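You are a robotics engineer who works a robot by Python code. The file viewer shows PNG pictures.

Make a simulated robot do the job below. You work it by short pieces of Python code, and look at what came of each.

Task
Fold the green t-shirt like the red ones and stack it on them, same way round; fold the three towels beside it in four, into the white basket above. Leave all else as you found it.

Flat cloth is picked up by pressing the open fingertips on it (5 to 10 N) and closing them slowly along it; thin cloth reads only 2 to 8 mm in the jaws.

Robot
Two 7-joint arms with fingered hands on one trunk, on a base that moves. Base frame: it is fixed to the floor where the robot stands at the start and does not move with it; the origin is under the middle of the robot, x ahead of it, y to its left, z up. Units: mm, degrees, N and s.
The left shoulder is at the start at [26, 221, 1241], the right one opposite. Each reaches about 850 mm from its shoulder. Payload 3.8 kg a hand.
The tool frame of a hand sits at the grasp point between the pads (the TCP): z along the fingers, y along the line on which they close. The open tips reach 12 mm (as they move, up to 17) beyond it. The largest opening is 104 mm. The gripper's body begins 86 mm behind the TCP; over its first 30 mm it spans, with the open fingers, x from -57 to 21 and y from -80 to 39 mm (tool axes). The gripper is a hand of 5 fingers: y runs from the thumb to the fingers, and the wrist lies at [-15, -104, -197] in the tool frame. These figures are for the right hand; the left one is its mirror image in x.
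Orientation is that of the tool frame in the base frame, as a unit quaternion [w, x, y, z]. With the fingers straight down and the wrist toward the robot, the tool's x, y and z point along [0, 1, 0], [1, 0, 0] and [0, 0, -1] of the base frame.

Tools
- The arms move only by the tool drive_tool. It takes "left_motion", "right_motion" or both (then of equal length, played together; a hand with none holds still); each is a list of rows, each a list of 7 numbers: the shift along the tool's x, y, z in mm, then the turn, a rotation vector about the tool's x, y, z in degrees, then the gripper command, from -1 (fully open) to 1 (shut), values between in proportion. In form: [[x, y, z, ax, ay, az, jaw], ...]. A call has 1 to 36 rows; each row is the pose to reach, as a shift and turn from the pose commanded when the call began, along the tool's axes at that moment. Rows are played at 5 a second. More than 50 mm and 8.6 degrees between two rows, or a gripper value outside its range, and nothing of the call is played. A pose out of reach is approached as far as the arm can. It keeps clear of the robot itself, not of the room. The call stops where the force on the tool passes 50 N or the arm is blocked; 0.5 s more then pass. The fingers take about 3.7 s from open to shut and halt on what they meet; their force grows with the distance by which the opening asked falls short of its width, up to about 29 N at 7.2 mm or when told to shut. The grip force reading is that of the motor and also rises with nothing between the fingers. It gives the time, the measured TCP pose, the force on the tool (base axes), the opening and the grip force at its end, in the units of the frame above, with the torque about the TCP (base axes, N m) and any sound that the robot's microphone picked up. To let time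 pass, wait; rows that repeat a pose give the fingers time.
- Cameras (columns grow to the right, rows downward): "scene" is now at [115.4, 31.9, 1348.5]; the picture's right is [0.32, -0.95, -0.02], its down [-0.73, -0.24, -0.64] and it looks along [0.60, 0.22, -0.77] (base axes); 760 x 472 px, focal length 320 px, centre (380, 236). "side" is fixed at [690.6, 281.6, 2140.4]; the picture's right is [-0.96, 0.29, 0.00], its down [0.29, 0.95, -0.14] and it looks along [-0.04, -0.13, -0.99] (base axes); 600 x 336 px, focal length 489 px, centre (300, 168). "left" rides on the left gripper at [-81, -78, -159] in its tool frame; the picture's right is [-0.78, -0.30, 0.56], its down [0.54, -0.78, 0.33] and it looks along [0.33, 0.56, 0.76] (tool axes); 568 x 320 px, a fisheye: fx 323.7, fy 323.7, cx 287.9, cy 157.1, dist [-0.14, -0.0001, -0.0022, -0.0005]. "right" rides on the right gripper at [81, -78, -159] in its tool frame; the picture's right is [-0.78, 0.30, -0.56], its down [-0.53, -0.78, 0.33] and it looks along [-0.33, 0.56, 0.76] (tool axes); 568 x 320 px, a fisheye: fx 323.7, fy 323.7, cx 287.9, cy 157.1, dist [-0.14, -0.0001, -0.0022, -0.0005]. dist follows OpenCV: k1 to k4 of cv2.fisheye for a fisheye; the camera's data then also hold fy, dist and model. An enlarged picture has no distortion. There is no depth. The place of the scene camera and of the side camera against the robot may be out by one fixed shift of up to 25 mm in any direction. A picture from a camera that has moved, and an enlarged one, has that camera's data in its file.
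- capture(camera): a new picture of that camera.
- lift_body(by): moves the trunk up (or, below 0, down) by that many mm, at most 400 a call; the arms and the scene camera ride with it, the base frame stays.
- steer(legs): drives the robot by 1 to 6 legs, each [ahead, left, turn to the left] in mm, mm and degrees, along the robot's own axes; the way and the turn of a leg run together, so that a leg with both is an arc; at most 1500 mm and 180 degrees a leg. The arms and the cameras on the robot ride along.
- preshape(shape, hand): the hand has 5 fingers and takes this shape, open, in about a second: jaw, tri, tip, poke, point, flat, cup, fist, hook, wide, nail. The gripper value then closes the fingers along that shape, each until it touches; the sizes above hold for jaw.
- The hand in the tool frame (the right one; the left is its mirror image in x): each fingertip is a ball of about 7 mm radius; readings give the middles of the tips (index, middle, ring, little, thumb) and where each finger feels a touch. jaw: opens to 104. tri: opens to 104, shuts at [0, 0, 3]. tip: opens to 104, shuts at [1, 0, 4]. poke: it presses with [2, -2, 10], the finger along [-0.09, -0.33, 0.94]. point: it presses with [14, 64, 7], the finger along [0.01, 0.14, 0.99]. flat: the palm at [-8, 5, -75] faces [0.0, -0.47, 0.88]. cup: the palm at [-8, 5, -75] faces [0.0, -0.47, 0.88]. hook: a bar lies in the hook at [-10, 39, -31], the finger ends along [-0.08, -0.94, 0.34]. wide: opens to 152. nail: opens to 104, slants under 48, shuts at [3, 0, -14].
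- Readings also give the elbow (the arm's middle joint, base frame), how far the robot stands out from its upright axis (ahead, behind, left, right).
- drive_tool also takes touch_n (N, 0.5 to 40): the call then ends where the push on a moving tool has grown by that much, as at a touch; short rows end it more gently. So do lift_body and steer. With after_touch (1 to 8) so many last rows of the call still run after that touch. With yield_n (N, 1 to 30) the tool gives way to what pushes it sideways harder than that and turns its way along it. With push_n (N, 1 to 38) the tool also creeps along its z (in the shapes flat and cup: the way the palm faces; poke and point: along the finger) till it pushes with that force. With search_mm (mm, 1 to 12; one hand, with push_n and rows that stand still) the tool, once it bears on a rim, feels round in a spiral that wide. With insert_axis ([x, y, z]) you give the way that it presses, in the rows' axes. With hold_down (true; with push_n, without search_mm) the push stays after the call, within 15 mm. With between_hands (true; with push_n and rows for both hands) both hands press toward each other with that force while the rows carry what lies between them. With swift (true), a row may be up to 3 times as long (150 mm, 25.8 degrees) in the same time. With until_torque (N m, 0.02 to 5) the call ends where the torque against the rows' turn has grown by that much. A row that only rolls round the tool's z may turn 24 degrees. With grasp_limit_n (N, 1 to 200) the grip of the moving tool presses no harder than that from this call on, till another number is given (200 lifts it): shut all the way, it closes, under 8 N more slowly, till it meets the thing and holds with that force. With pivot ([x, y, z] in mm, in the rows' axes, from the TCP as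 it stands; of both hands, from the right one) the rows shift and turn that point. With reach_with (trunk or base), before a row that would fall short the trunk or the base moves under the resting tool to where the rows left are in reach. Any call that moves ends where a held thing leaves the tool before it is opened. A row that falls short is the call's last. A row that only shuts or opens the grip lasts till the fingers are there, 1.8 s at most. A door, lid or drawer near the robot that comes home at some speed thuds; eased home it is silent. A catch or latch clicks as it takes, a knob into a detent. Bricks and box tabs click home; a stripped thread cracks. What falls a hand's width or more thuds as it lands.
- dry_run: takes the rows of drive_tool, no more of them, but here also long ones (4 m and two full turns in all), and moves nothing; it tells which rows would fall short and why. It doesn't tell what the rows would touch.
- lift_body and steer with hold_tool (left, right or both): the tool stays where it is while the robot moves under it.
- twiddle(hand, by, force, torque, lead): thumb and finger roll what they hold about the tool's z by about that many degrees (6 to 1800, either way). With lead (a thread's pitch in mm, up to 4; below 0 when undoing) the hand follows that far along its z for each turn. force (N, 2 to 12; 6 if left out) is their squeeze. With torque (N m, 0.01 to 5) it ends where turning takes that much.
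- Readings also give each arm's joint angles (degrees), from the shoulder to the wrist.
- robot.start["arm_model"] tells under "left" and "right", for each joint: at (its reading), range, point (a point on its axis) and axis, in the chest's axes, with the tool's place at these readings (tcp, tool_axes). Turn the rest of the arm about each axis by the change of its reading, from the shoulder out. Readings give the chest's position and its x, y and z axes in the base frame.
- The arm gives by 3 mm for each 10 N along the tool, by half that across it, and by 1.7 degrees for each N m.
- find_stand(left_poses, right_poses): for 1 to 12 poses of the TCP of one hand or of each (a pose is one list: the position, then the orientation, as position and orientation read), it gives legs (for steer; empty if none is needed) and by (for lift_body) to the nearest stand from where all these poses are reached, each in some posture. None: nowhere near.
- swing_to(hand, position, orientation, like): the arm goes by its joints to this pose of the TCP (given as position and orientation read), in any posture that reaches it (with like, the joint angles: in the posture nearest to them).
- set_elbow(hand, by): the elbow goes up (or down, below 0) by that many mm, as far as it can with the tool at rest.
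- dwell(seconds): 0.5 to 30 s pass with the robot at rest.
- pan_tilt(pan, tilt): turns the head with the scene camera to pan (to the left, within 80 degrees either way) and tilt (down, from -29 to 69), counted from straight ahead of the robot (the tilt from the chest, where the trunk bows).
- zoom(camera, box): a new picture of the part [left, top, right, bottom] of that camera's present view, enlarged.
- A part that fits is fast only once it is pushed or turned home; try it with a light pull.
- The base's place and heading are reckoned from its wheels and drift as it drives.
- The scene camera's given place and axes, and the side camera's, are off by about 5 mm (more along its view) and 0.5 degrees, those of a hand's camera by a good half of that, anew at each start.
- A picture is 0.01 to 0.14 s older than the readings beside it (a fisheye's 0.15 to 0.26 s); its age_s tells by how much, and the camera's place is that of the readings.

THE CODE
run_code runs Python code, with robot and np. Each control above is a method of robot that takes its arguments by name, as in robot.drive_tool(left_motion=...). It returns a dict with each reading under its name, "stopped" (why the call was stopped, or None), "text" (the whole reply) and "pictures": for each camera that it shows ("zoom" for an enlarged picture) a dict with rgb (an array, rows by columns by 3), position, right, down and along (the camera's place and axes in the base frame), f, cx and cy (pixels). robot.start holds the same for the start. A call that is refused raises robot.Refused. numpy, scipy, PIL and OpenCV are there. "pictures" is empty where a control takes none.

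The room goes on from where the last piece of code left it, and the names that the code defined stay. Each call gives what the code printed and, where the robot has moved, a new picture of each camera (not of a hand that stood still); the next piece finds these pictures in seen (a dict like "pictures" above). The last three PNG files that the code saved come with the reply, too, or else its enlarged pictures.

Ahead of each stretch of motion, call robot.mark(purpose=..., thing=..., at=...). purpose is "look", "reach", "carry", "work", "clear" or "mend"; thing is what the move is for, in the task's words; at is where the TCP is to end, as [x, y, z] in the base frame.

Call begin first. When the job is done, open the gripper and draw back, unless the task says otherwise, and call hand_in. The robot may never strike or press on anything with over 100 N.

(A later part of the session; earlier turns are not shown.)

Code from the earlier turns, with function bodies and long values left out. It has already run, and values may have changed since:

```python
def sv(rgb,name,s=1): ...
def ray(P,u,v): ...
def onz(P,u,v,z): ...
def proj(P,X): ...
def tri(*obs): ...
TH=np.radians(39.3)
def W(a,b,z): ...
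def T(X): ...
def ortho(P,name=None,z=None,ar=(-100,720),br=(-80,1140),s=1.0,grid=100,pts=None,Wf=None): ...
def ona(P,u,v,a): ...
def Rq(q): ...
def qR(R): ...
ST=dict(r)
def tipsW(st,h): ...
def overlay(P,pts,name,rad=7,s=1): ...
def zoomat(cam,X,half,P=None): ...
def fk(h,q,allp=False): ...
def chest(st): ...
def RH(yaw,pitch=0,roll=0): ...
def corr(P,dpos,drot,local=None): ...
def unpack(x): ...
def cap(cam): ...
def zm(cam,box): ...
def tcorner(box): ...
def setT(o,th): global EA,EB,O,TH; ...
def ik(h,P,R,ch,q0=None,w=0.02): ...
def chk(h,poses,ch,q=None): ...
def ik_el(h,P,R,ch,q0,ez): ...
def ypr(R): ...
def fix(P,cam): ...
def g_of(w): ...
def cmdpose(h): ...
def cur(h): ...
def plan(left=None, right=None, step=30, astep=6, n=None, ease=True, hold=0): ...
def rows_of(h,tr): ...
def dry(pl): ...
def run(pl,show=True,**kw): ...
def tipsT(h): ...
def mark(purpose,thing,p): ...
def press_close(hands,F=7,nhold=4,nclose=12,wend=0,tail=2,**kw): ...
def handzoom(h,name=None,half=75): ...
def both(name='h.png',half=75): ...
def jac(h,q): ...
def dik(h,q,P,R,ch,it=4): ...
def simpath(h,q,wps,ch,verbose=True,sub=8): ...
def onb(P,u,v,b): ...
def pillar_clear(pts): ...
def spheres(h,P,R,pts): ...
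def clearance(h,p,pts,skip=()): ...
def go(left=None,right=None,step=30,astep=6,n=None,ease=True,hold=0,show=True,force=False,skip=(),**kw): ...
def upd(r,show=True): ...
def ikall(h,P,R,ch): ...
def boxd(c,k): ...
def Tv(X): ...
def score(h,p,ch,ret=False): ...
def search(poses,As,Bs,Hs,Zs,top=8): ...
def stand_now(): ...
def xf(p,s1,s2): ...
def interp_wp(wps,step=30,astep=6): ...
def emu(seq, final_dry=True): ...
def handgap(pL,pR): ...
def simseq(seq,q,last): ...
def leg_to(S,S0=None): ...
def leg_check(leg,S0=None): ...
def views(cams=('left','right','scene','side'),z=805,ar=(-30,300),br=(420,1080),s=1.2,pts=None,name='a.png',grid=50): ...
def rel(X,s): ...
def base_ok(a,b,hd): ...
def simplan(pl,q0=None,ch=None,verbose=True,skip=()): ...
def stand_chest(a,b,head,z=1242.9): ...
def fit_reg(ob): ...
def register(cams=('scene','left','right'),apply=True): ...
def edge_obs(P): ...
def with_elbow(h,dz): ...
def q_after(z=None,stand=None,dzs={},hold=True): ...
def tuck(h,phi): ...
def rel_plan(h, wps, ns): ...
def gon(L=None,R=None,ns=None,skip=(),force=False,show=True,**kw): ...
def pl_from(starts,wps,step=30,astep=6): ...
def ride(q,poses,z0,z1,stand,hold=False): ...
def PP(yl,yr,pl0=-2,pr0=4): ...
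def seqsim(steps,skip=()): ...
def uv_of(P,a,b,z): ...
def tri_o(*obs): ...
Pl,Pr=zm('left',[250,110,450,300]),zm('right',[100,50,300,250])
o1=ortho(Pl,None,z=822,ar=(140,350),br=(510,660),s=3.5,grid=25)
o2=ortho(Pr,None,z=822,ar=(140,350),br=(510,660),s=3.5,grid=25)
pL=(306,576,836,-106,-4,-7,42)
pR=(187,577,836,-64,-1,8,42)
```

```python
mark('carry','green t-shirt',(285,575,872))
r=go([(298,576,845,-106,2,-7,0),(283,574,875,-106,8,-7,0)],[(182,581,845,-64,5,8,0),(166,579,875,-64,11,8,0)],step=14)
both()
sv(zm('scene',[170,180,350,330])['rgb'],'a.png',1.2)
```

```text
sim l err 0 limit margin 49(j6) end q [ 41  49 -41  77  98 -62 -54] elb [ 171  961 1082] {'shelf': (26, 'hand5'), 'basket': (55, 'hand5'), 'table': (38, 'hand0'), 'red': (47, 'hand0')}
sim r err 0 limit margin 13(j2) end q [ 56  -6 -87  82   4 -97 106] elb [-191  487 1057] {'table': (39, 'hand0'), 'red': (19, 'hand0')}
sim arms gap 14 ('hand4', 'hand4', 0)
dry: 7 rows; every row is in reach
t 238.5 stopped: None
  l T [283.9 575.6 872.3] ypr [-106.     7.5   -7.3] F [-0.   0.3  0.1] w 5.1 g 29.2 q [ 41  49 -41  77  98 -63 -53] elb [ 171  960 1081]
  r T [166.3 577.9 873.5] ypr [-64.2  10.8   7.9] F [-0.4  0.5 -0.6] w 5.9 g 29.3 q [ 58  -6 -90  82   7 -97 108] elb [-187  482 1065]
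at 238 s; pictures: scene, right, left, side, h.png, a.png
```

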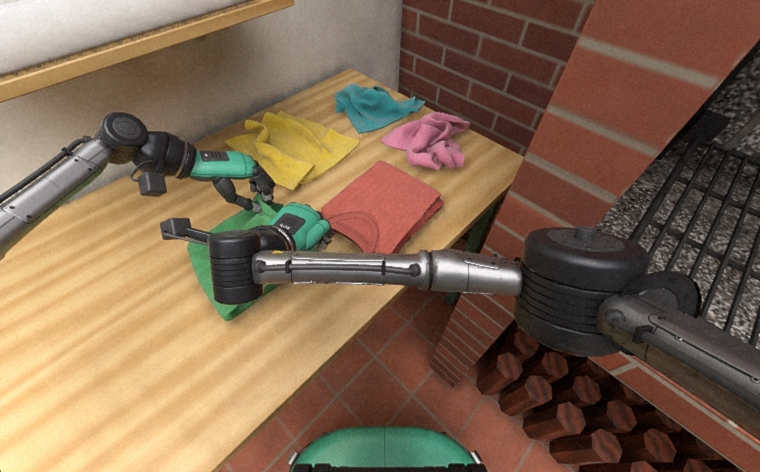

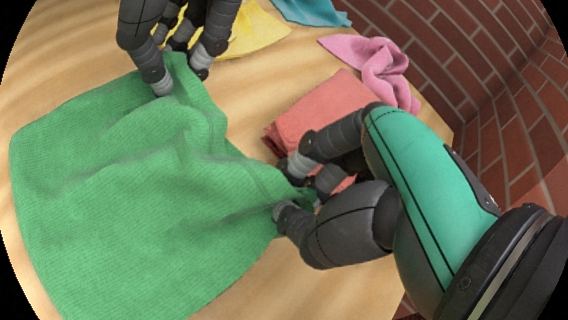

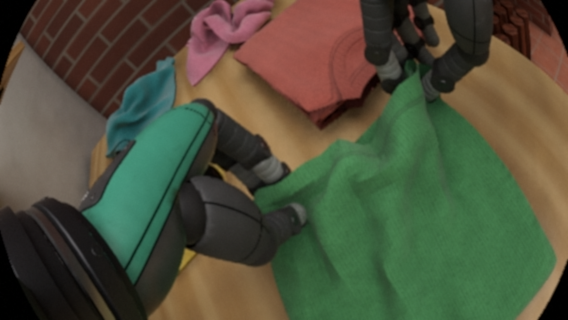

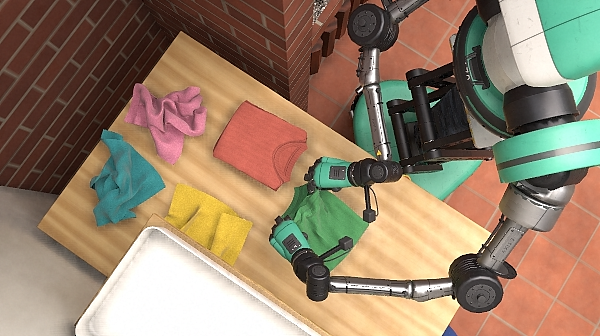

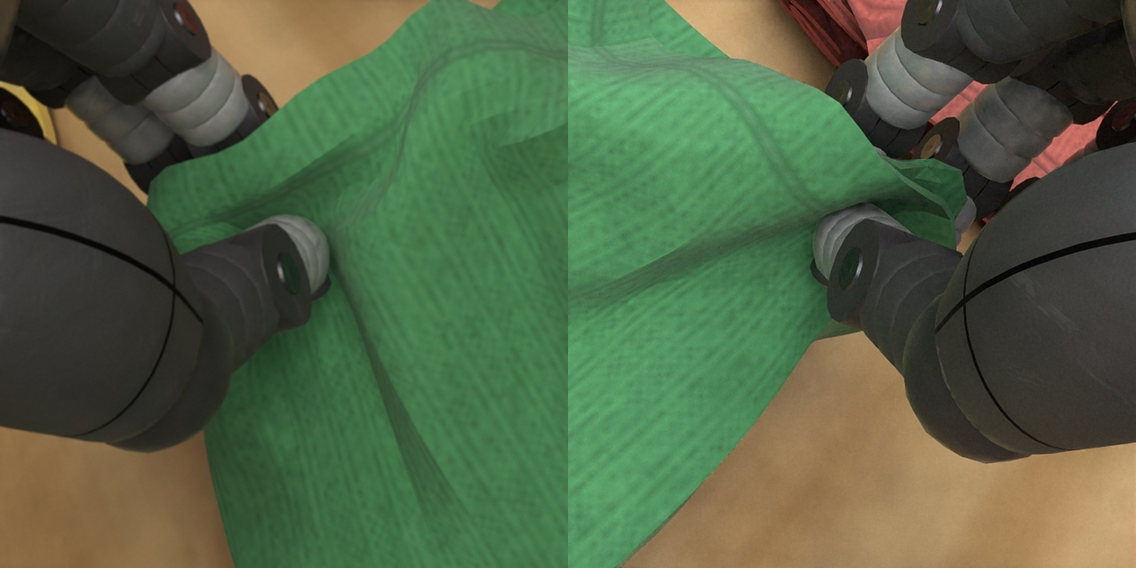

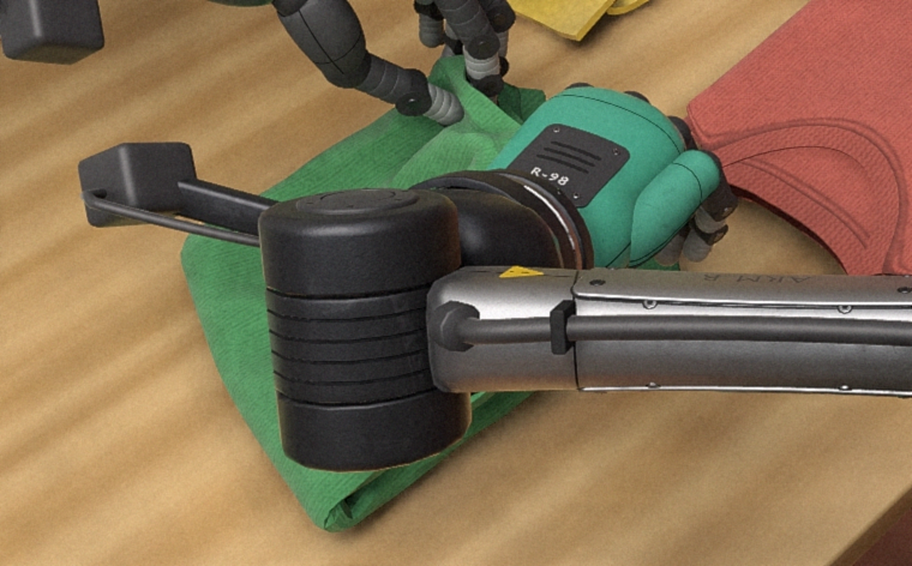

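```python
ortho(zm('side',[250,150,400,300]),'b.png',z=810,ar=(100,420),br=(460,850),s=2,grid=50)
sv(zm('scene',[225,165,345,265])['rgb'],'a.png',1.2)
sv(np.hstack([zm('left',[260,40,460,240])['rgb'],zm('right',[120,20,330,230])['rgb']]),'h.png')
```

```text
at 238 s; pictures: b.png, a.png, h.png
```

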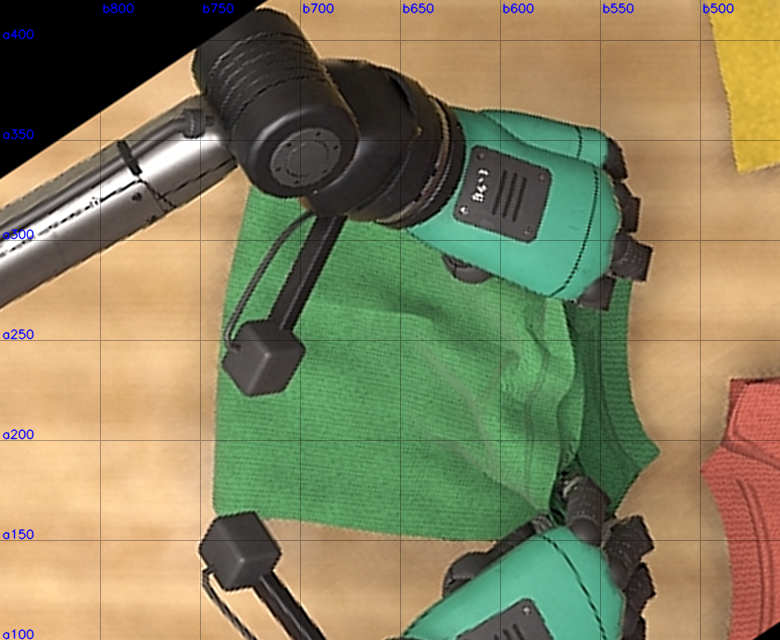

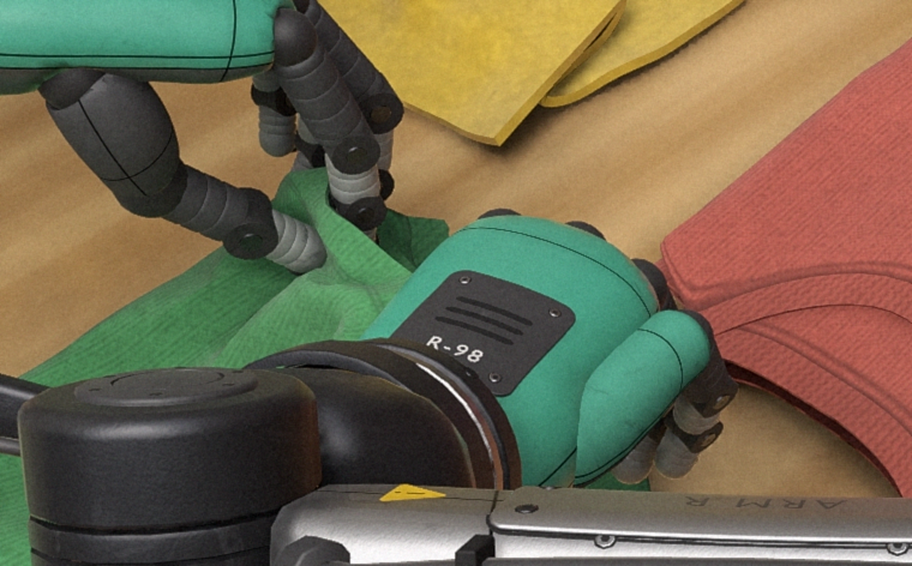

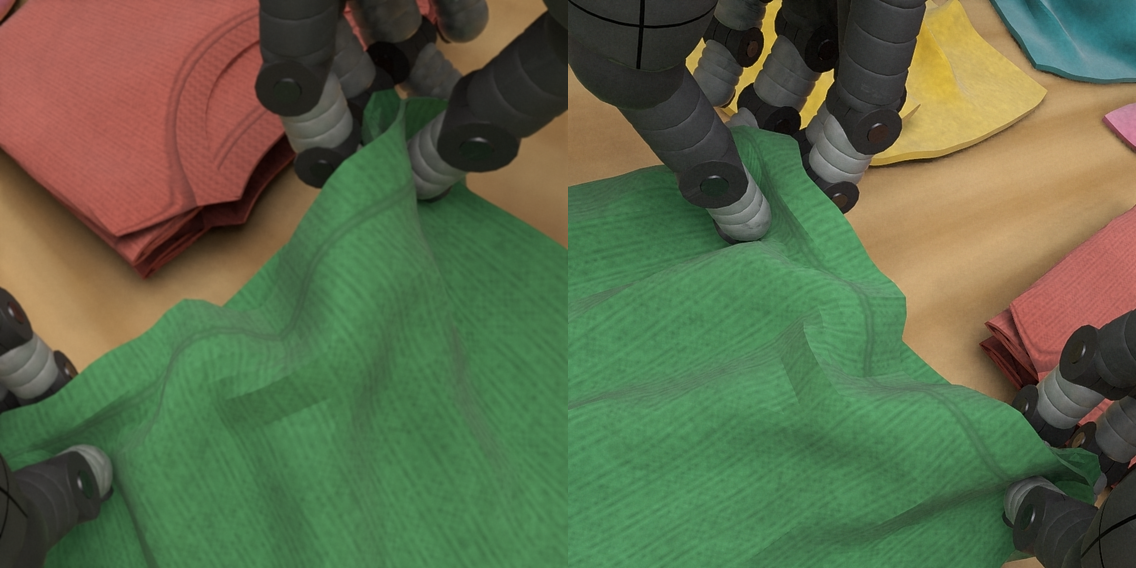

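```python
mark('mend','green t-shirt',(303,572,836))
L=[(296,575,850,-106,0,-7,0),(303,572,834,-106,-6,-7,0),(303,570,838,-106,-7,-7,42)]
R=[(179,579,850,-64,4,8,0),(186,577,834,-64,-2,8,0),(186,576,838,-64,-3,8,42)]
r=gon(L,R,[2,2,8])
both()
ortho(zm('side',[250,150,400,300]),'b.png',z=810,ar=(100,420),br=(460,850),s=2,grid=50)
Pl,Pr=zm('left',[230,110,450,300]),zm('right',[150,30,340,290])
tl,tr_=tipsT('left'),tipsT('right'); print(tl,tr_)
pts=[p[:2] for p in list(tl[[0,1,2,4]])+list(tr_[[0,1,2,4]])]
o1=ortho(Pl,None,z=808,ar=(140,350),br=(490,640),s=3.5,grid=25,pts=pts); o2=ortho(Pr,None,z=808,ar=(140,350),br=(490,640),s=3.5,grid=25,pts=pts)
sv(np.hstack([o1,o2]),'a.png')
```

```text
sim l err 0 limit margin 45(j6) end q [ 52  41 -50  64  86 -70 -50] elb [ 178  904 1087] {'shelf': (28, 'hand5'), 'basket': (57, 'hand5'), 'table': (50, 'hand0'), 'red': (50, 'hand0')}
sim r err 0 limit margin 15(j2) end q [ 57  -7 -83  72  17 -86 100] elb [-184  489 1062] {'table': (51, 'hand0'), 'red': (25, 'hand0')}
sim arms gap 11 ('hand4', 'hand4', 11)
dry: 12 rows; every row is in reach
t 241.4 stopped: None
  l T [302.2 569.9 837.6] ypr [-106.1   -6.7   -7.3] F [-0.3  0.1  0.2] w 39.4 g 0.1 q [ 51  40 -49  64  86 -70 -51] elb [ 177  903 1086]
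  r T [185.8 576.6 837.9] ypr [-64.1  -3.2   7.8] F [ 0.1  0.3 -0.6] w 41.0 g 0.0 q [ 58  -7 -85  72  19 -85 102] elb [-182  486 1069]
[[287.6 545.9 831.1]
 [304.9 541.8 828.7]
 [320.9 535.8 831.4]
 [336.3 528.2 840.4]
 [309.3 598.2 837.3]] [[204.2 554.6 833.3]
 [189.  547.6 830.7]
 [173.6 538.5 833.2]
 [159.3 528.9 842.5]
 [172.4 602.1 837. ]]
at 241 s; pictures: scene, right, left, side, h.png, b.png, a.png
```

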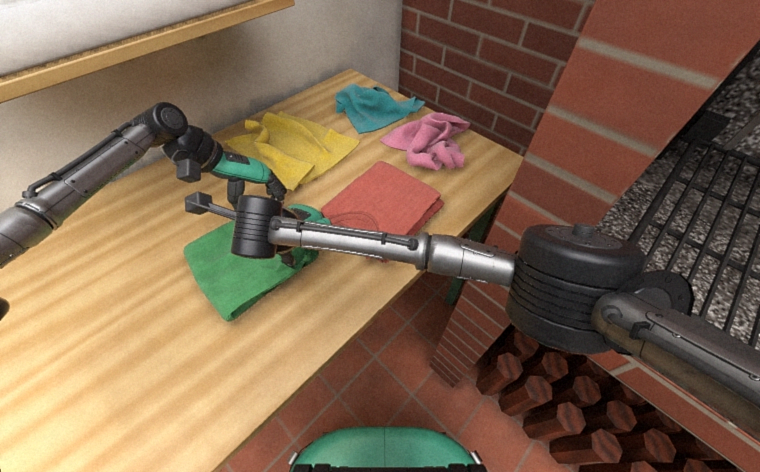

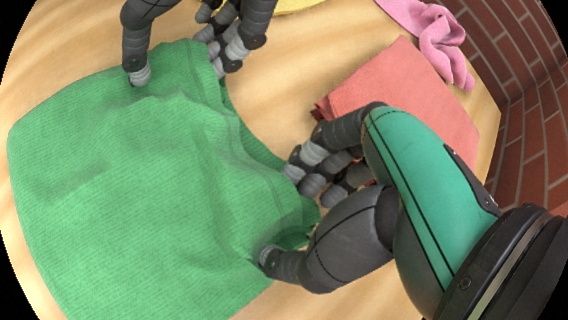

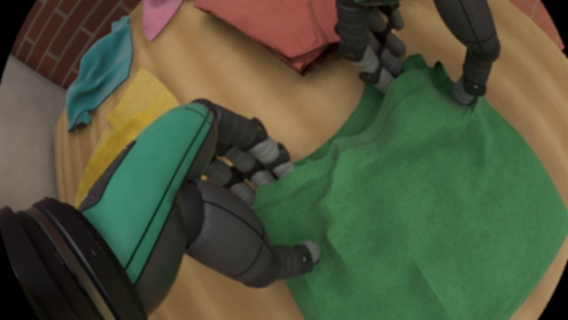

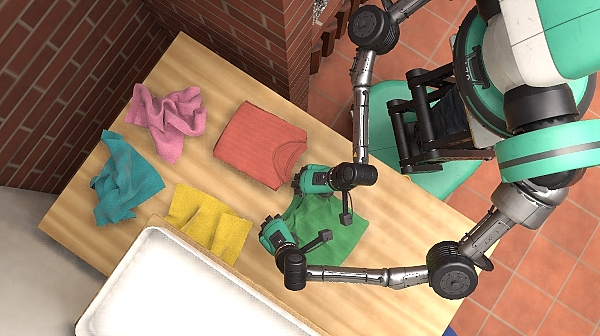

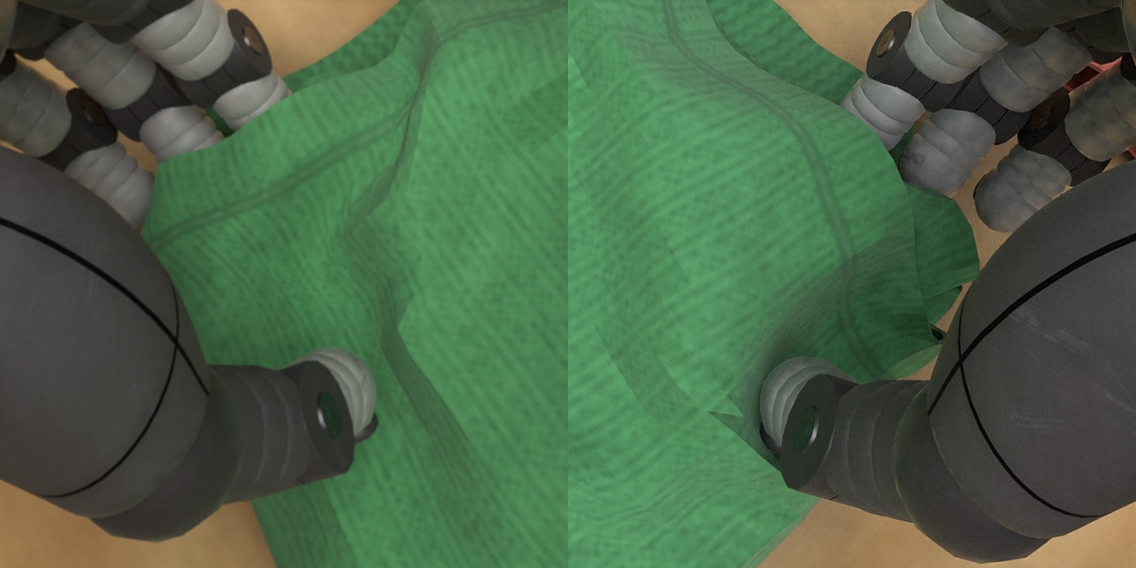

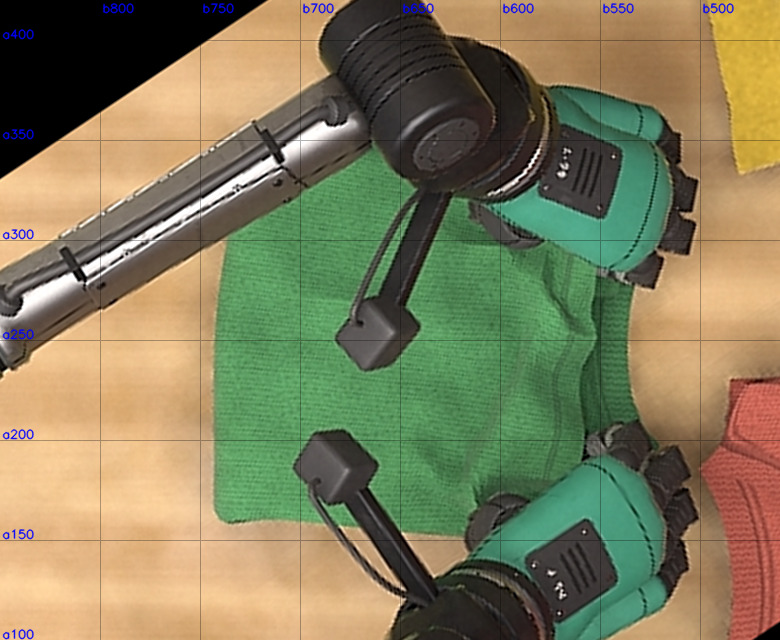

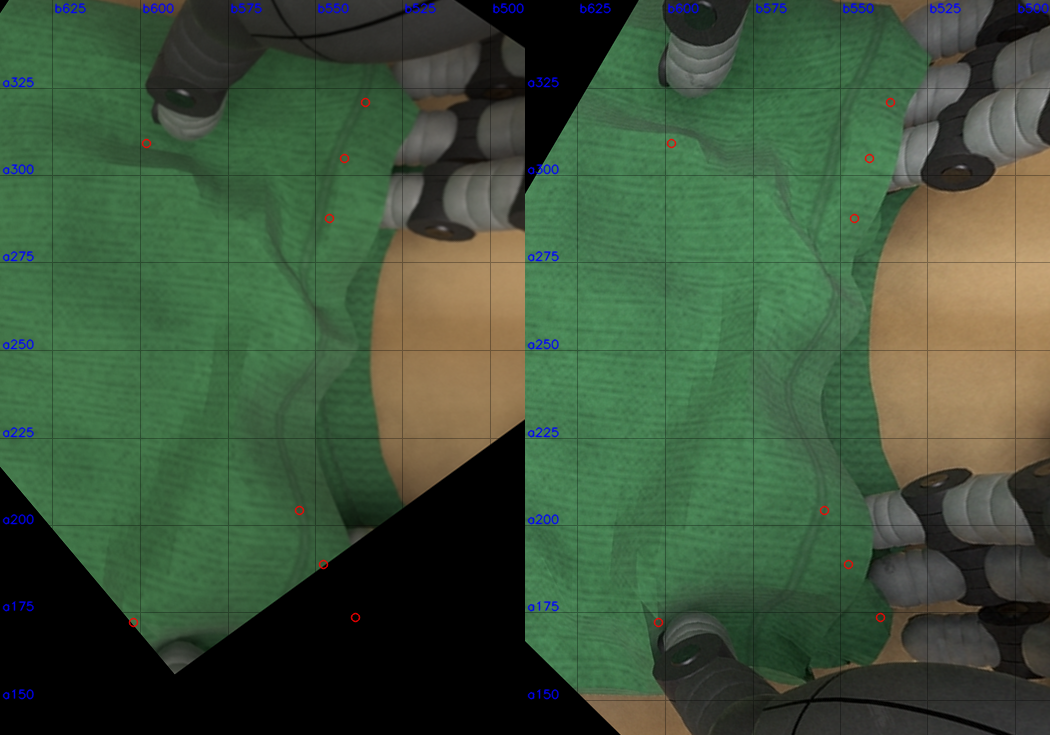

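```python
TARE={h:(np.array(ST[h+'_force']),np.array(ST[h+'_moment'])) for h in ('left','right')}; print(TARE)
def cop(h):
    R=Rq(ST[h+'_orientation']); F=R.T@(np.array(ST[h+'_force'])-TARE[h][0]); M=R.T@(np.array(ST[h+'_moment'])-TARE[h][1])*1000
    # load acts near tool z=+10
    y=(M[0]+10*F[1])/F[2]; x=-(M[1]-10*F[0])/F[2]
    return np.round(F,1),round(x,1),round(y,1)
mark('mend','green t-shirt',(303,566,815))
go([(303,566,822,-106,-7,-7,42)],[(187,570,823,-64,-3,8,42)],n=3,show=False)
r=gon([cur('left')],[cur('right')],[7],push_n=8)
for h in ('left','right'): print(h,cop(h),tipsT(h))
both()
```

```text
{'left': (array([-0.3, -0.1,  0.2]), array([ 0., -0.,  0.])), 'right': (array([-0.1,  0.3, -0.6]), array([-0. , -0.1, -0. ]))}
sim l err 0 limit margin 45(j6) end q [ 51  38 -50  61  85 -69 -52] elb [ 174  895 1082] {'shelf': (35, 'hand5'), 'basket': (65, 'hand5'), 'table': (37, 'hand0'), 'red': (41, 'hand0')}
sim r err 0 limit margin 15(j2) end q [ 58  -7 -86  70  19 -83 101] elb [-183  487 1065] {'table': (40, 'hand0'), 'red': (11, 'hand0')}
sim arms gap 10 ('hand4', 'hand4', 2)
Traceback (most recent call last):
  File "code127", line 8, in <module>
    go([(303,566,822,-106,-7,-7,42)],[(187,570,823,-64,-3,8,42)],n=3,show=False)
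    ~~^^^^^^^^^^^^^^^^^^^^^^^^^^^^^^^^^^^^^^^^^^^^^^^^^^^^^^^^^^^^^^^^^^^^^^^^^^
  File "code32", line 41, in go
    if not ok and not force: raise RuntimeError('too near the room')
                             ^^^^^^^^^^^^^^^^^^^^^^^^^^^^^^^^^^^^^^^
RuntimeError: too near the room
at 241 s; pictures: none, as the robot has not moved
```

```python
go([(303,566,822,-106,-7,-7,42)],[(187,571,823,-64,-3,8,42)],n=3,show=False,skip=('red',))
cl,cr=cur('left'),cur('right'); print(cl,cr)
r=gon([cl],[cr],[7],push_n=8,skip=('red',))
for h in ('left','right'): print(h,cop(h),tipsT(h),ST[h+'_moment'])
both()
```

```text
sim l err 0 limit margin 45(j6) end q [ 51  38 -50  61  85 -69 -52] elb [ 174  895 1082] {'shelf': (35, 'hand5'), 'basket': (65, 'hand5'), 'table': (37, 'hand0')}
sim r err 0 limit margin 15(j2) end q [ 58  -7 -86  70  19 -83 102] elb [-183  488 1065] {'table': (40, 'hand0')}
sim arms gap 10 ('hand4', 'hand4', 2)
dry: 3 rows; every row is in reach
[ 303.9  565.9  822.7 -106.1   -7.1   -7.1   42. ] [187.1 570.1 823.7 -64.1  -2.6   7.9  42. ]
sim l err 0 limit margin 45(j6) end q [ 51  38 -50  61  85 -69 -53] elb [ 174  894 1082] {'shelf': (44, 'hand5'), 'table': (38, 'hand0')}
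sim r err 0 limit margin 15(j2) end q [ 58  -7 -86  70  18 -83 102] elb [-183  488 1065] {'table': (41, 'hand0')}
sim arms gap 12 ('hand4', 'hand4', 0)
dry: 7 rows; every row is in reach
t 244.5 stopped: None
  l T [303.  566.1 817.5] ypr [-106.1   -6.8   -6.4] F [0.5 0.3 7. ] w 42.4 g 0.0 q [ 51  38 -50  61  85 -68 -53] elb [ 173  894 1080]
  r T [187.1 571.  818.8] ypr [-64.1  -2.7   8.1] F [-0.8 -1.   9.4] w 42.4 g 0.1 q [ 57  -8 -86  69  18 -82 102] elb [-183  490 1063]
left (array([-0. , -1.3, -6.7]), np.float64(1.7), np.float64(32.7)) [[290.6 541.4 810.4]
 [305.3 537.  810. ]
 [321.8 532.  811.7]
 [336.  523.4 821. ]
 [310.1 594.4 817.3]] [-0.17, -0.13, 0.02]
right (array([  0. ,   0.3, -10.1]), np.float64(4.3), np.float64(-29.2)) [[205.5 549.  814.5]
 [190.3 542.  811.7]
 [174.9 533.  814.2]
 [160.5 523.3 823.4]
 [174.7 597.6 816.9]] [0.12, 0.19, 0.04]
at 244 s; pictures: scene, right, left, side, h.png
```

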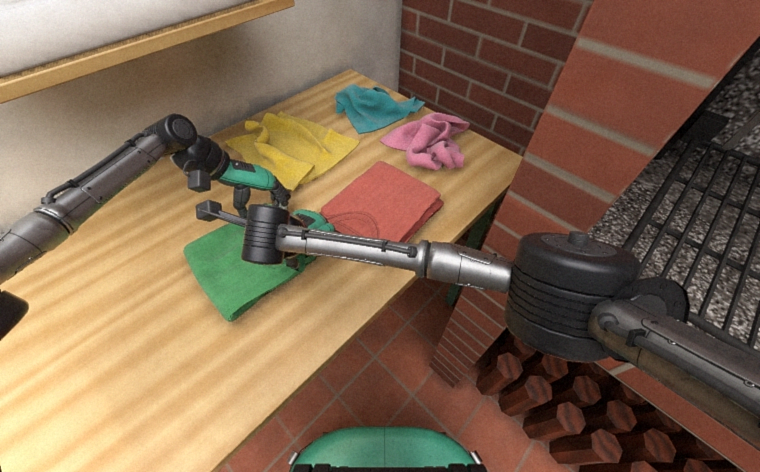

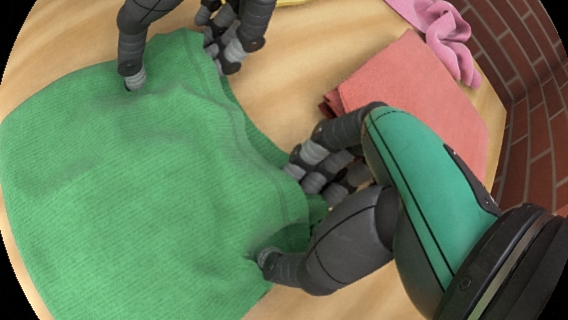

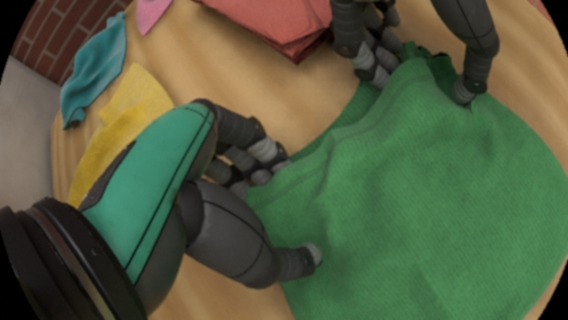

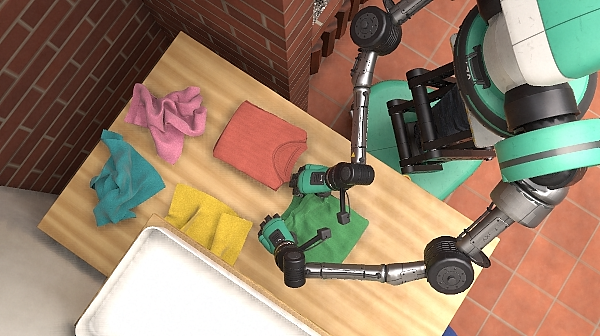

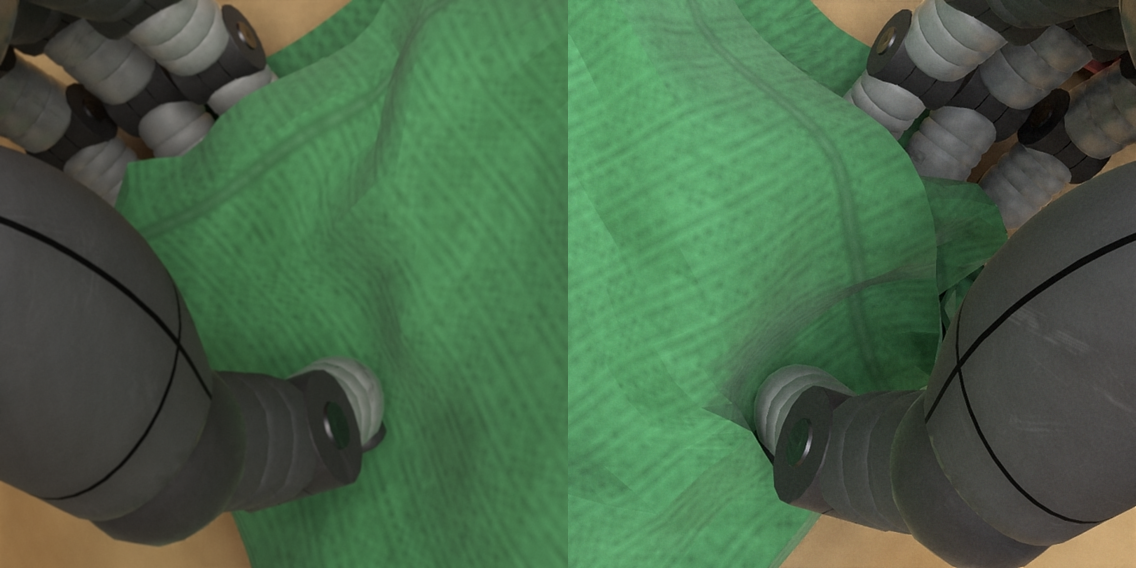

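```python
cl,cr=cur('left'),cur('right')
pl_=cl.copy(); pl_[4]=-5.6; pl_[5]=-7
pr_=cr.copy(); pr_[4]=-6.0; pr_[2]+=0.5
r=gon([pl_,pl_],[pr_,pr_],[2,3],push_n=8,skip=('red',))
for h in ('left','right'): print(h,cop(h),tipsT(h),ST[h+'_moment'])
```

```text
sim l err 0 limit margin 47(j6) end q [ 50  38 -49  60  86 -68 -54] elb [ 170  896 1078] {'shelf': (52, 'hand5'), 'table': (31, 'hand0')}
sim r err 0 limit margin 15(j2) end q [ 57  -7 -84  67  21 -81  99] elb [-185  490 1064] {'table': (32, 'hand0')}
sim arms gap 4 ('hand4', 'hand4', 1)
Traceback (most recent call last):
  File "code129", line 4, in <module>
    r=gon([pl_,pl_],[pr_,pr_],[2,3],push_n=8,skip=('red',))
  File "code92", line 14, in gon
    if not ok and not force: raise RuntimeError('too near the room')
                             ^^^^^^^^^^^^^^^^^^^^^^^^^^^^^^^^^^^^^^^
RuntimeError: too near the room
at 244 s; pictures: none, as the robot has not moved
```

```python
for pl0,bl in ((-5.6,566),(-8,574),(-10.5,579),(-13,582),(0,582),(8,582)):
    print(pl0,[ (pr0,handgap((303+0.28*(bl-566),bl,816,-106,pl0,-7),(187-0.44*(br-571),br,818,-64,pr0,8))[0][0]) for pr0,br in ((-2.7,571),(-6,571),(-9,579),(-12,584),(-15,587))])
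```

```text
-5.6 [(-2.7, 11), (-6, 5), (-9, 5), (-12, 3), (-15, 1)]
-8 [(-2.7, 11), (-6, 5), (-9, 5), (-12, 3), (-15, 1)]
-10.5 [(-2.7, 12), (-6, 5), (-9, 5), (-12, 3), (-15, 0)]
-13 [(-2.7, 13), (-6, 5), (-9, 5), (-12, 2), (-15, -1)]
0 [(-2.7, 18), (-6, 18), (-9, 19), (-12, 19), (-15, 20)]
8 [(-2.7, 33), (-6, 36), (-9, 37), (-12, 39), (-15, 41)]
at 244 s; pictures: none, as the robot has not moved
```

```python
def thumb_close(h,dh,w0,nrows=11,wstall=8,F=8,pre=3,extra=0.8,skip=('red',),w1=0,tail=2):
    c=cur(h); R=RH(*c[3:6]); s0=w0+14
    Pt=W(*c[:3])+R@np.array([0,-s0/2,3.]); Pf=W(*c[:3])+R@np.array([0,s0/2,3.])
    zt=Pf[2]+dh   # thumb centre height, fingers stay at their height
    tr=[]
    for i,w in enumerate([w0]*pre+list(np.linspace(w0,w1,nrows+1)[1:])+[w1]*tail):
        s=max(w,wstall)+14; p=-np.degrees(np.arcsin(dh/s)); R=RH(c[3],p,c[5])
        X=np.array([Pt[0],Pt[1],zt-extra*(w0-w)/w0])-R@np.array([0,-s/2,3.])
        tr.append(np.r_[T(X),c[3],p,c[5],w])
    pl={h:np.array(tr)}; print(np.round(pl[h][[0,pre+nrows//2,-1]],1))
    ok,_=simplan(pl,skip=skip)
    if not ok: raise RuntimeError('near')
    return run(pl,push_n=F)
mark('work','green t-shirt',(307,583,816))
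r=thumb_close('left',5.5,42)
print(cop('left'),tipsT('left'))
both()
sv(zm('right',[110,0,300,170])['rgb'],'a.png',1.4)
```

```text
[[ 302.9  566.2  814.9 -106.1   -5.6   -6.4   42. ]
 [ 306.   577.1  814.4 -106.1   -9.6   -6.4   19.1]
 [ 307.5  582.3  814.  -106.1  -14.5   -6.4    0. ]]
sim l err 0 limit margin 43(j6) end q [ 53  38 -53  60  80 -72 -50] elb [ 174  887 1087] {'shelf': (45, 'hand5'), 'table': (24, 'hand0')}
sim arms gap 8 ('hand4', 'hand4', 0)
t 248.2 stopped: None
  l T [307.1 580.5 816.3] ypr [-105.8  -14.6   -6.5] F [ 0.1 -2.1  7.5] w 8.1 g 29.2 q [ 54  38 -53  60  80 -72 -49] elb [ 176  886 1086]
  r T [187.4 570.8 819. ] ypr [-64.   -2.8   8.2] F [-0.3 -0.5  8.6] w 42.4 g 0.1 q [ 57  -7 -86  69  18 -82 102] elb [-183  490 1063]
(array([ 0.1,  0.1, -7.6]), np.float64(-9.8), np.float64(1.8)) [[293.5 573.1 811.5]
 [314.1 567.9 808.6]
 [331.8 566.6 810.2]
 [346.2 558.1 821.6]
 [304.6 589.3 817.5]]
at 248 s; pictures: scene, left, side, h.png, a.png
```

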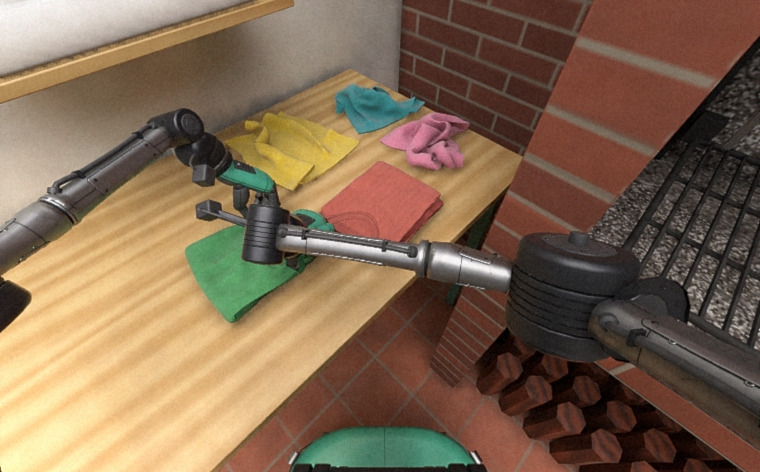

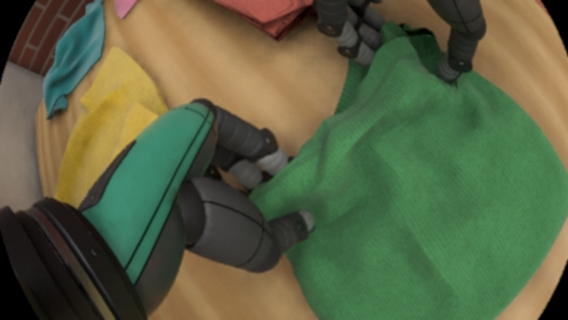

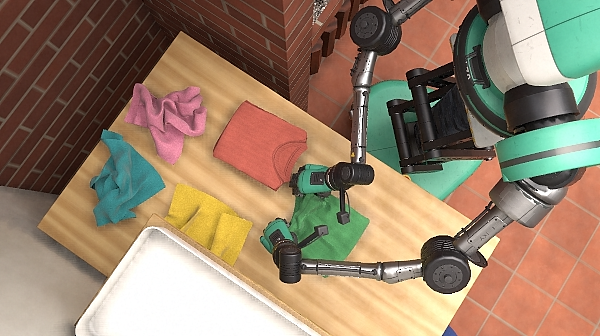

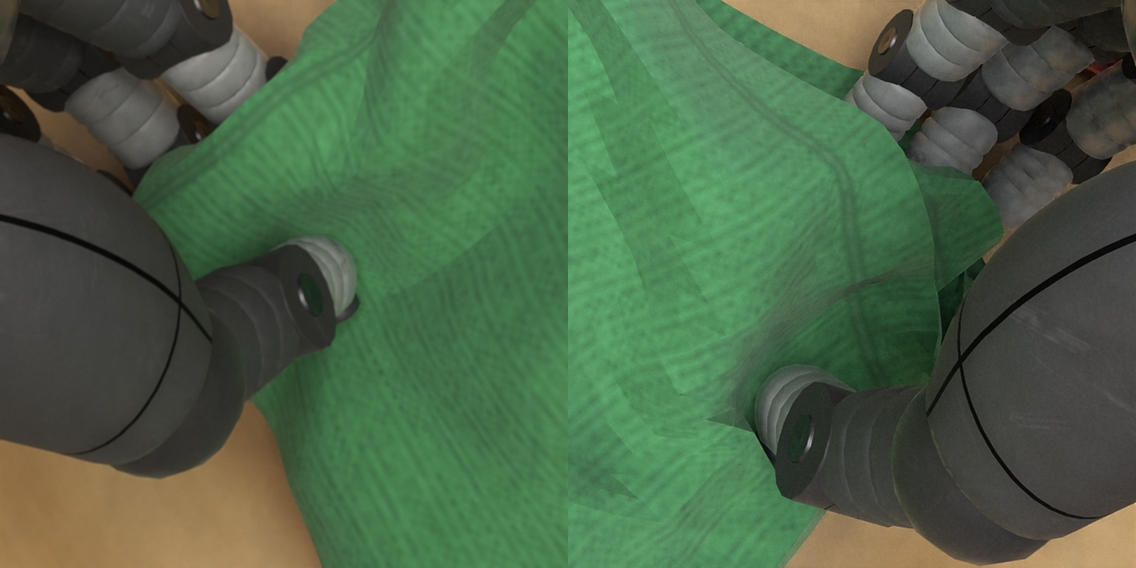

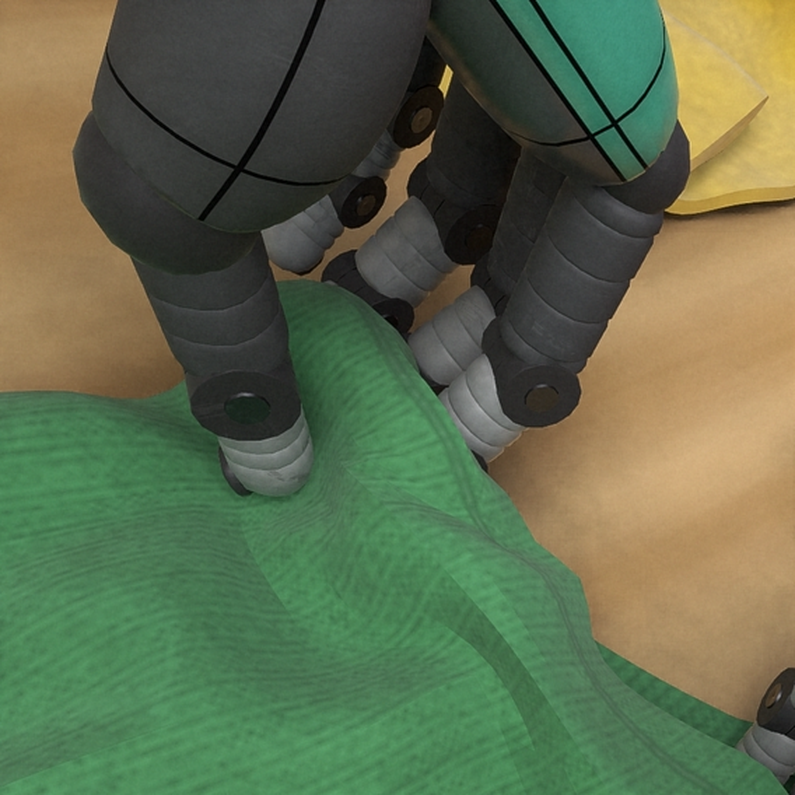

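```python
r=go([(306,580,821,-106,3,-7,0)],None,n=3,show=False,skip=('red',))
cr=cur('right'); pr_=cr.copy(); pr_[4]=-6.0; pr_[2]-=0.5
r=gon(None,[pr_,pr_],[2,3],push_n=8,skip=('red',))
print(cop('right'),tipsT('right'))
```

```text
sim l err 0 limit margin 45(j6) end q [ 44  42 -43  64  94 -65 -61] elb [ 167  928 1071] {'shelf': (47, 'hand5'), 'table': (30, 'hand0')}
sim arms gap 9 ('hand4', 'hand4', 0)
dry: 3 rows; every row is in reach
sim r err 0 limit margin 15(j2) end q [ 57  -7 -84  68  21 -81  99] elb [-185  490 1063] {'table': (31, 'hand0')}
sim arms gap 19 ('hand4', 'hand4', 0)
dry: 5 rows; every row is in reach
t 251.2 stopped: None
  l T [305.3 581.4 820.3] ypr [-106.1    2.9   -7.1] F [-0.6 -0.7  3.1] w 1.6 g 28.8 q [ 44  42 -42  64  94 -65 -60] elb [ 167  929 1070]
  r T [187.6 570.2 819.4] ypr [-64.   -5.6   8. ] F [-0.6 -0.9  8.2] w 43.2 g 0.2 q [ 57  -7 -84  68  20 -81  99] elb [-184  488 1064]
(array([ 0. , -0.1, -8.9]), np.float64(-5.3), np.float64(13.6)) [[206.  548.5 813.7]
 [190.9 541.6 811. ]
 [176.6 532.7 812.9]
 [161.5 522.1 822.4]
 [174.9 596.7 819. ]]
at 251 s; pictures: scene, left, side
```

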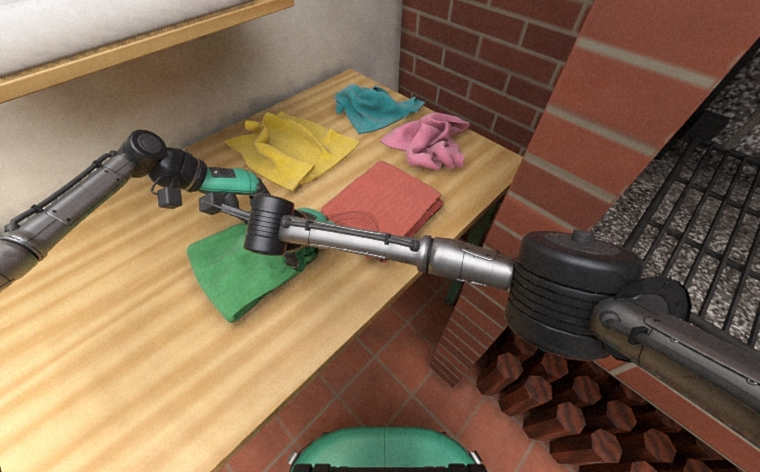

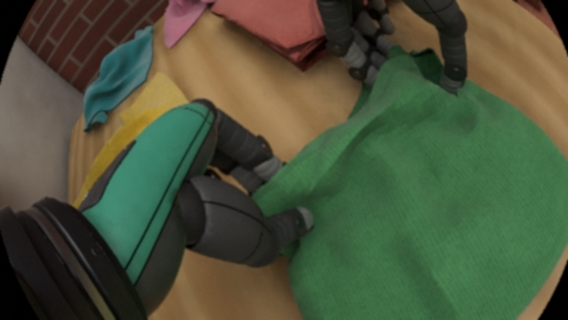

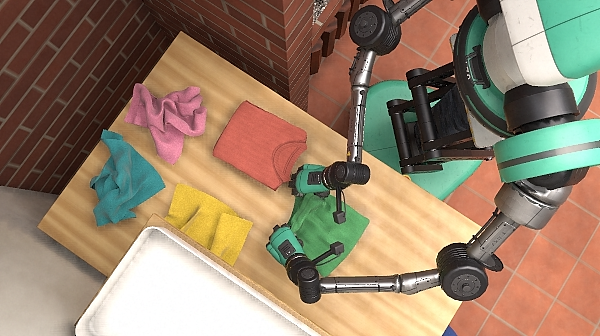

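```python
both()
sv(zm('right',[110,0,300,170])['rgb'],'a.png',1.4)
ortho(zm('side',[250,150,400,300]),'b.png',z=810,ar=(100,420),br=(460,850),s=2,grid=50)
print(tipsT('left'),ST['left_fingertips'])
```

```text
[[296.  569.8 816. ]
 [313.  568.5 815.8]
 [331.  571.  816.1]
 [346.9 565.3 827.1]
 [303.6 588.9 818.8]] [[-5.2, 13.5, 5.7], [11.4, 10.1, 3.6], [27.8, 2.9, 0.9], [43.2, 4.6, -12.1], [-3.5, -6.8, 1.6]]
at 252 s; pictures: h.png, a.png, b.png
```

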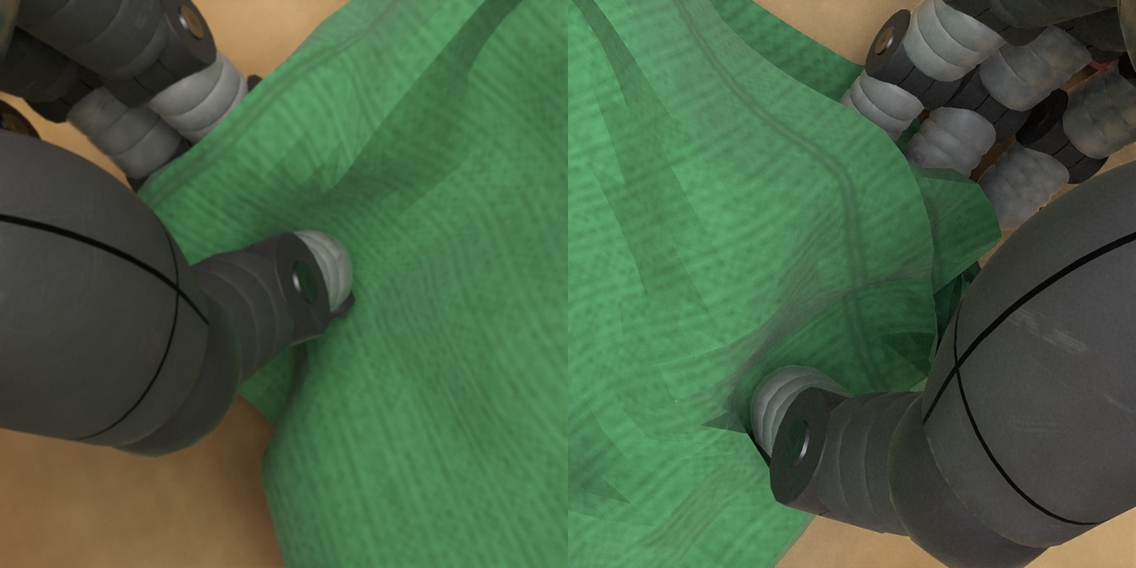

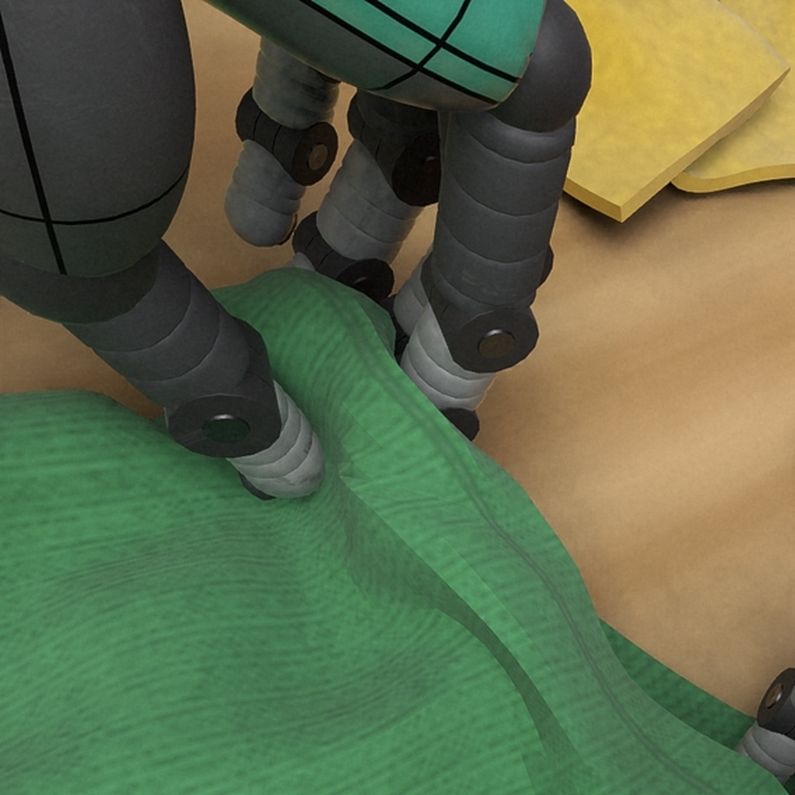

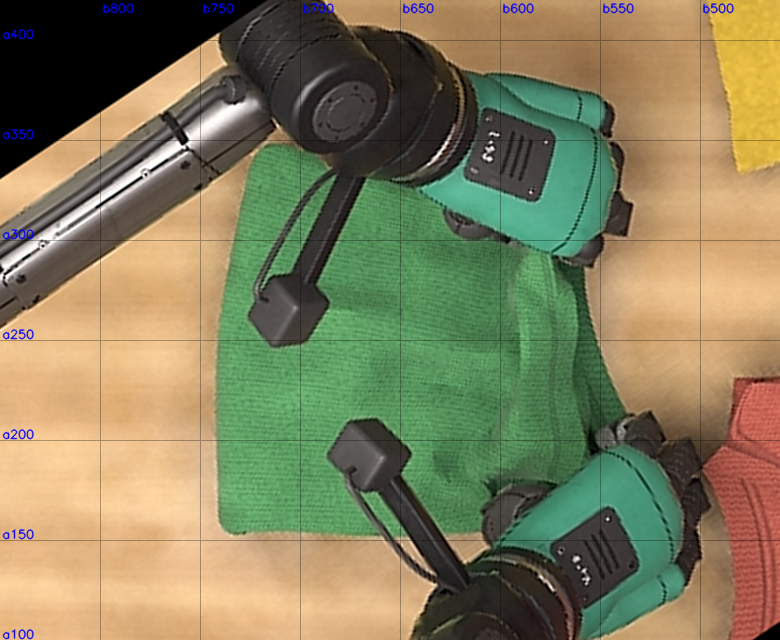

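```python
mark('work','green t-shirt',(180,585,818))
r=thumb_close('right',5.5,42)
print(cop('right'),tipsT('right'))
mark('carry','green t-shirt',(283,578,870))
r=go([(298,580,845,-106,5,-7,0),(285,578,872,-106,9,-7,0)],[(173,585,845,-64,-4,8,0),(160,583,872,-64,6,8,0)],step=14,skip=('red',))
both()
ortho(zm('side',[250,150,400,300]),'b.png',z=810,ar=(100,420),br=(460,850),s=2,grid=50)
sv(zm('scene',[170,180,350,330])['rgb'],'a.png',1.2)
print(ST['left_fingertips'],ST['right_fingertips'])
```

```text
[[187.8 570.5 817.  -64.   -5.6   8.   42. ]
 [182.8 580.7 816.5 -64.   -9.6   8.   19.1]
 [180.4 585.6 816.1 -64.  -14.5   8.    0. ]]
sim r err 0 limit margin 15(j2) end q [ 56  -7 -80  67  28 -80  94] elb [-186  489 1062] {'table': (25, 'hand0')}
sim arms gap 20 ('hand4', 'hand4', 0)
t 255.4 stopped: None
  l T [305.6 581.5 820.2] ypr [-106.1    2.9   -7.1] F [-0.9 -0.8  3.1] w 1.6 g 28.6 q [ 44  42 -42  64  94 -65 -60] elb [ 167  929 1070]
  r T [182.3 587.  819.2] ypr [-63.6 -14.5   8.6] F [ 2.9 -0.4  8.4] w 8.6 g 29.0 q [ 56  -7 -80  68  27 -80  94] elb [-186  488 1061]
(array([ 3.6, -0.4, -8.8]), np.float64(6.9), np.float64(-0.2)) [[192.5 578.4 812.1]
 [176.2 574.6 811.7]
 [161.6 568.5 811.7]
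 [149.  556.2 823.1]
 [183.2 590.8 820.9]]
sim l err 0 limit margin 50(j6) end q [ 39  49 -38  77  98 -63 -55] elb [ 167  964 1076] {'shelf': (29, 'hand5'), 'basket': (58, 'hand5'), 'table': (45, 'hand0')}
sim r err 0 limit margin 16(j2) end q [ 59  -4 -88  84  12 -96 107] elb [-190  474 1068] {'table': (34, 'hand0')}
sim arms gap 23 ('hand4', 'hand4', 1)
dry: 6 rows; every row is in reach
t 257.2 stopped: None
  l T [285.7 578.  871.4] ypr [-105.9    8.7   -7.2] F [-0.3  0.3 -0.1] w 1.6 g 29.0 q [ 39  49 -38  77  98 -63 -55] elb [ 167  964 1076]
  r T [158.8 581.6 870.1] ypr [-64.4   5.6   7.6] F [-0.   0.3 -0.2] w 3.5 g 12.8 q [ 60  -4 -90  84  14 -96 108] elb [-187  472 1073]
[[-5.2, 13.5, 5.7], [11.4, 10.1, 3.6], [27.8, 2.9, 0.9], [43.2, 4.6, -12.1], [-3.5, -6.8, 1.6]] [[5.9, 12.7, 4.8], [-10.9, 9.8, 3.7], [-28.7, 3.9, 1.0], [-43.2, 6.3, -12.4], [3.5, -4.1, 0.9]]
at 257 s; pictures: scene, right, left, side, h.png, b.png, a.png
```

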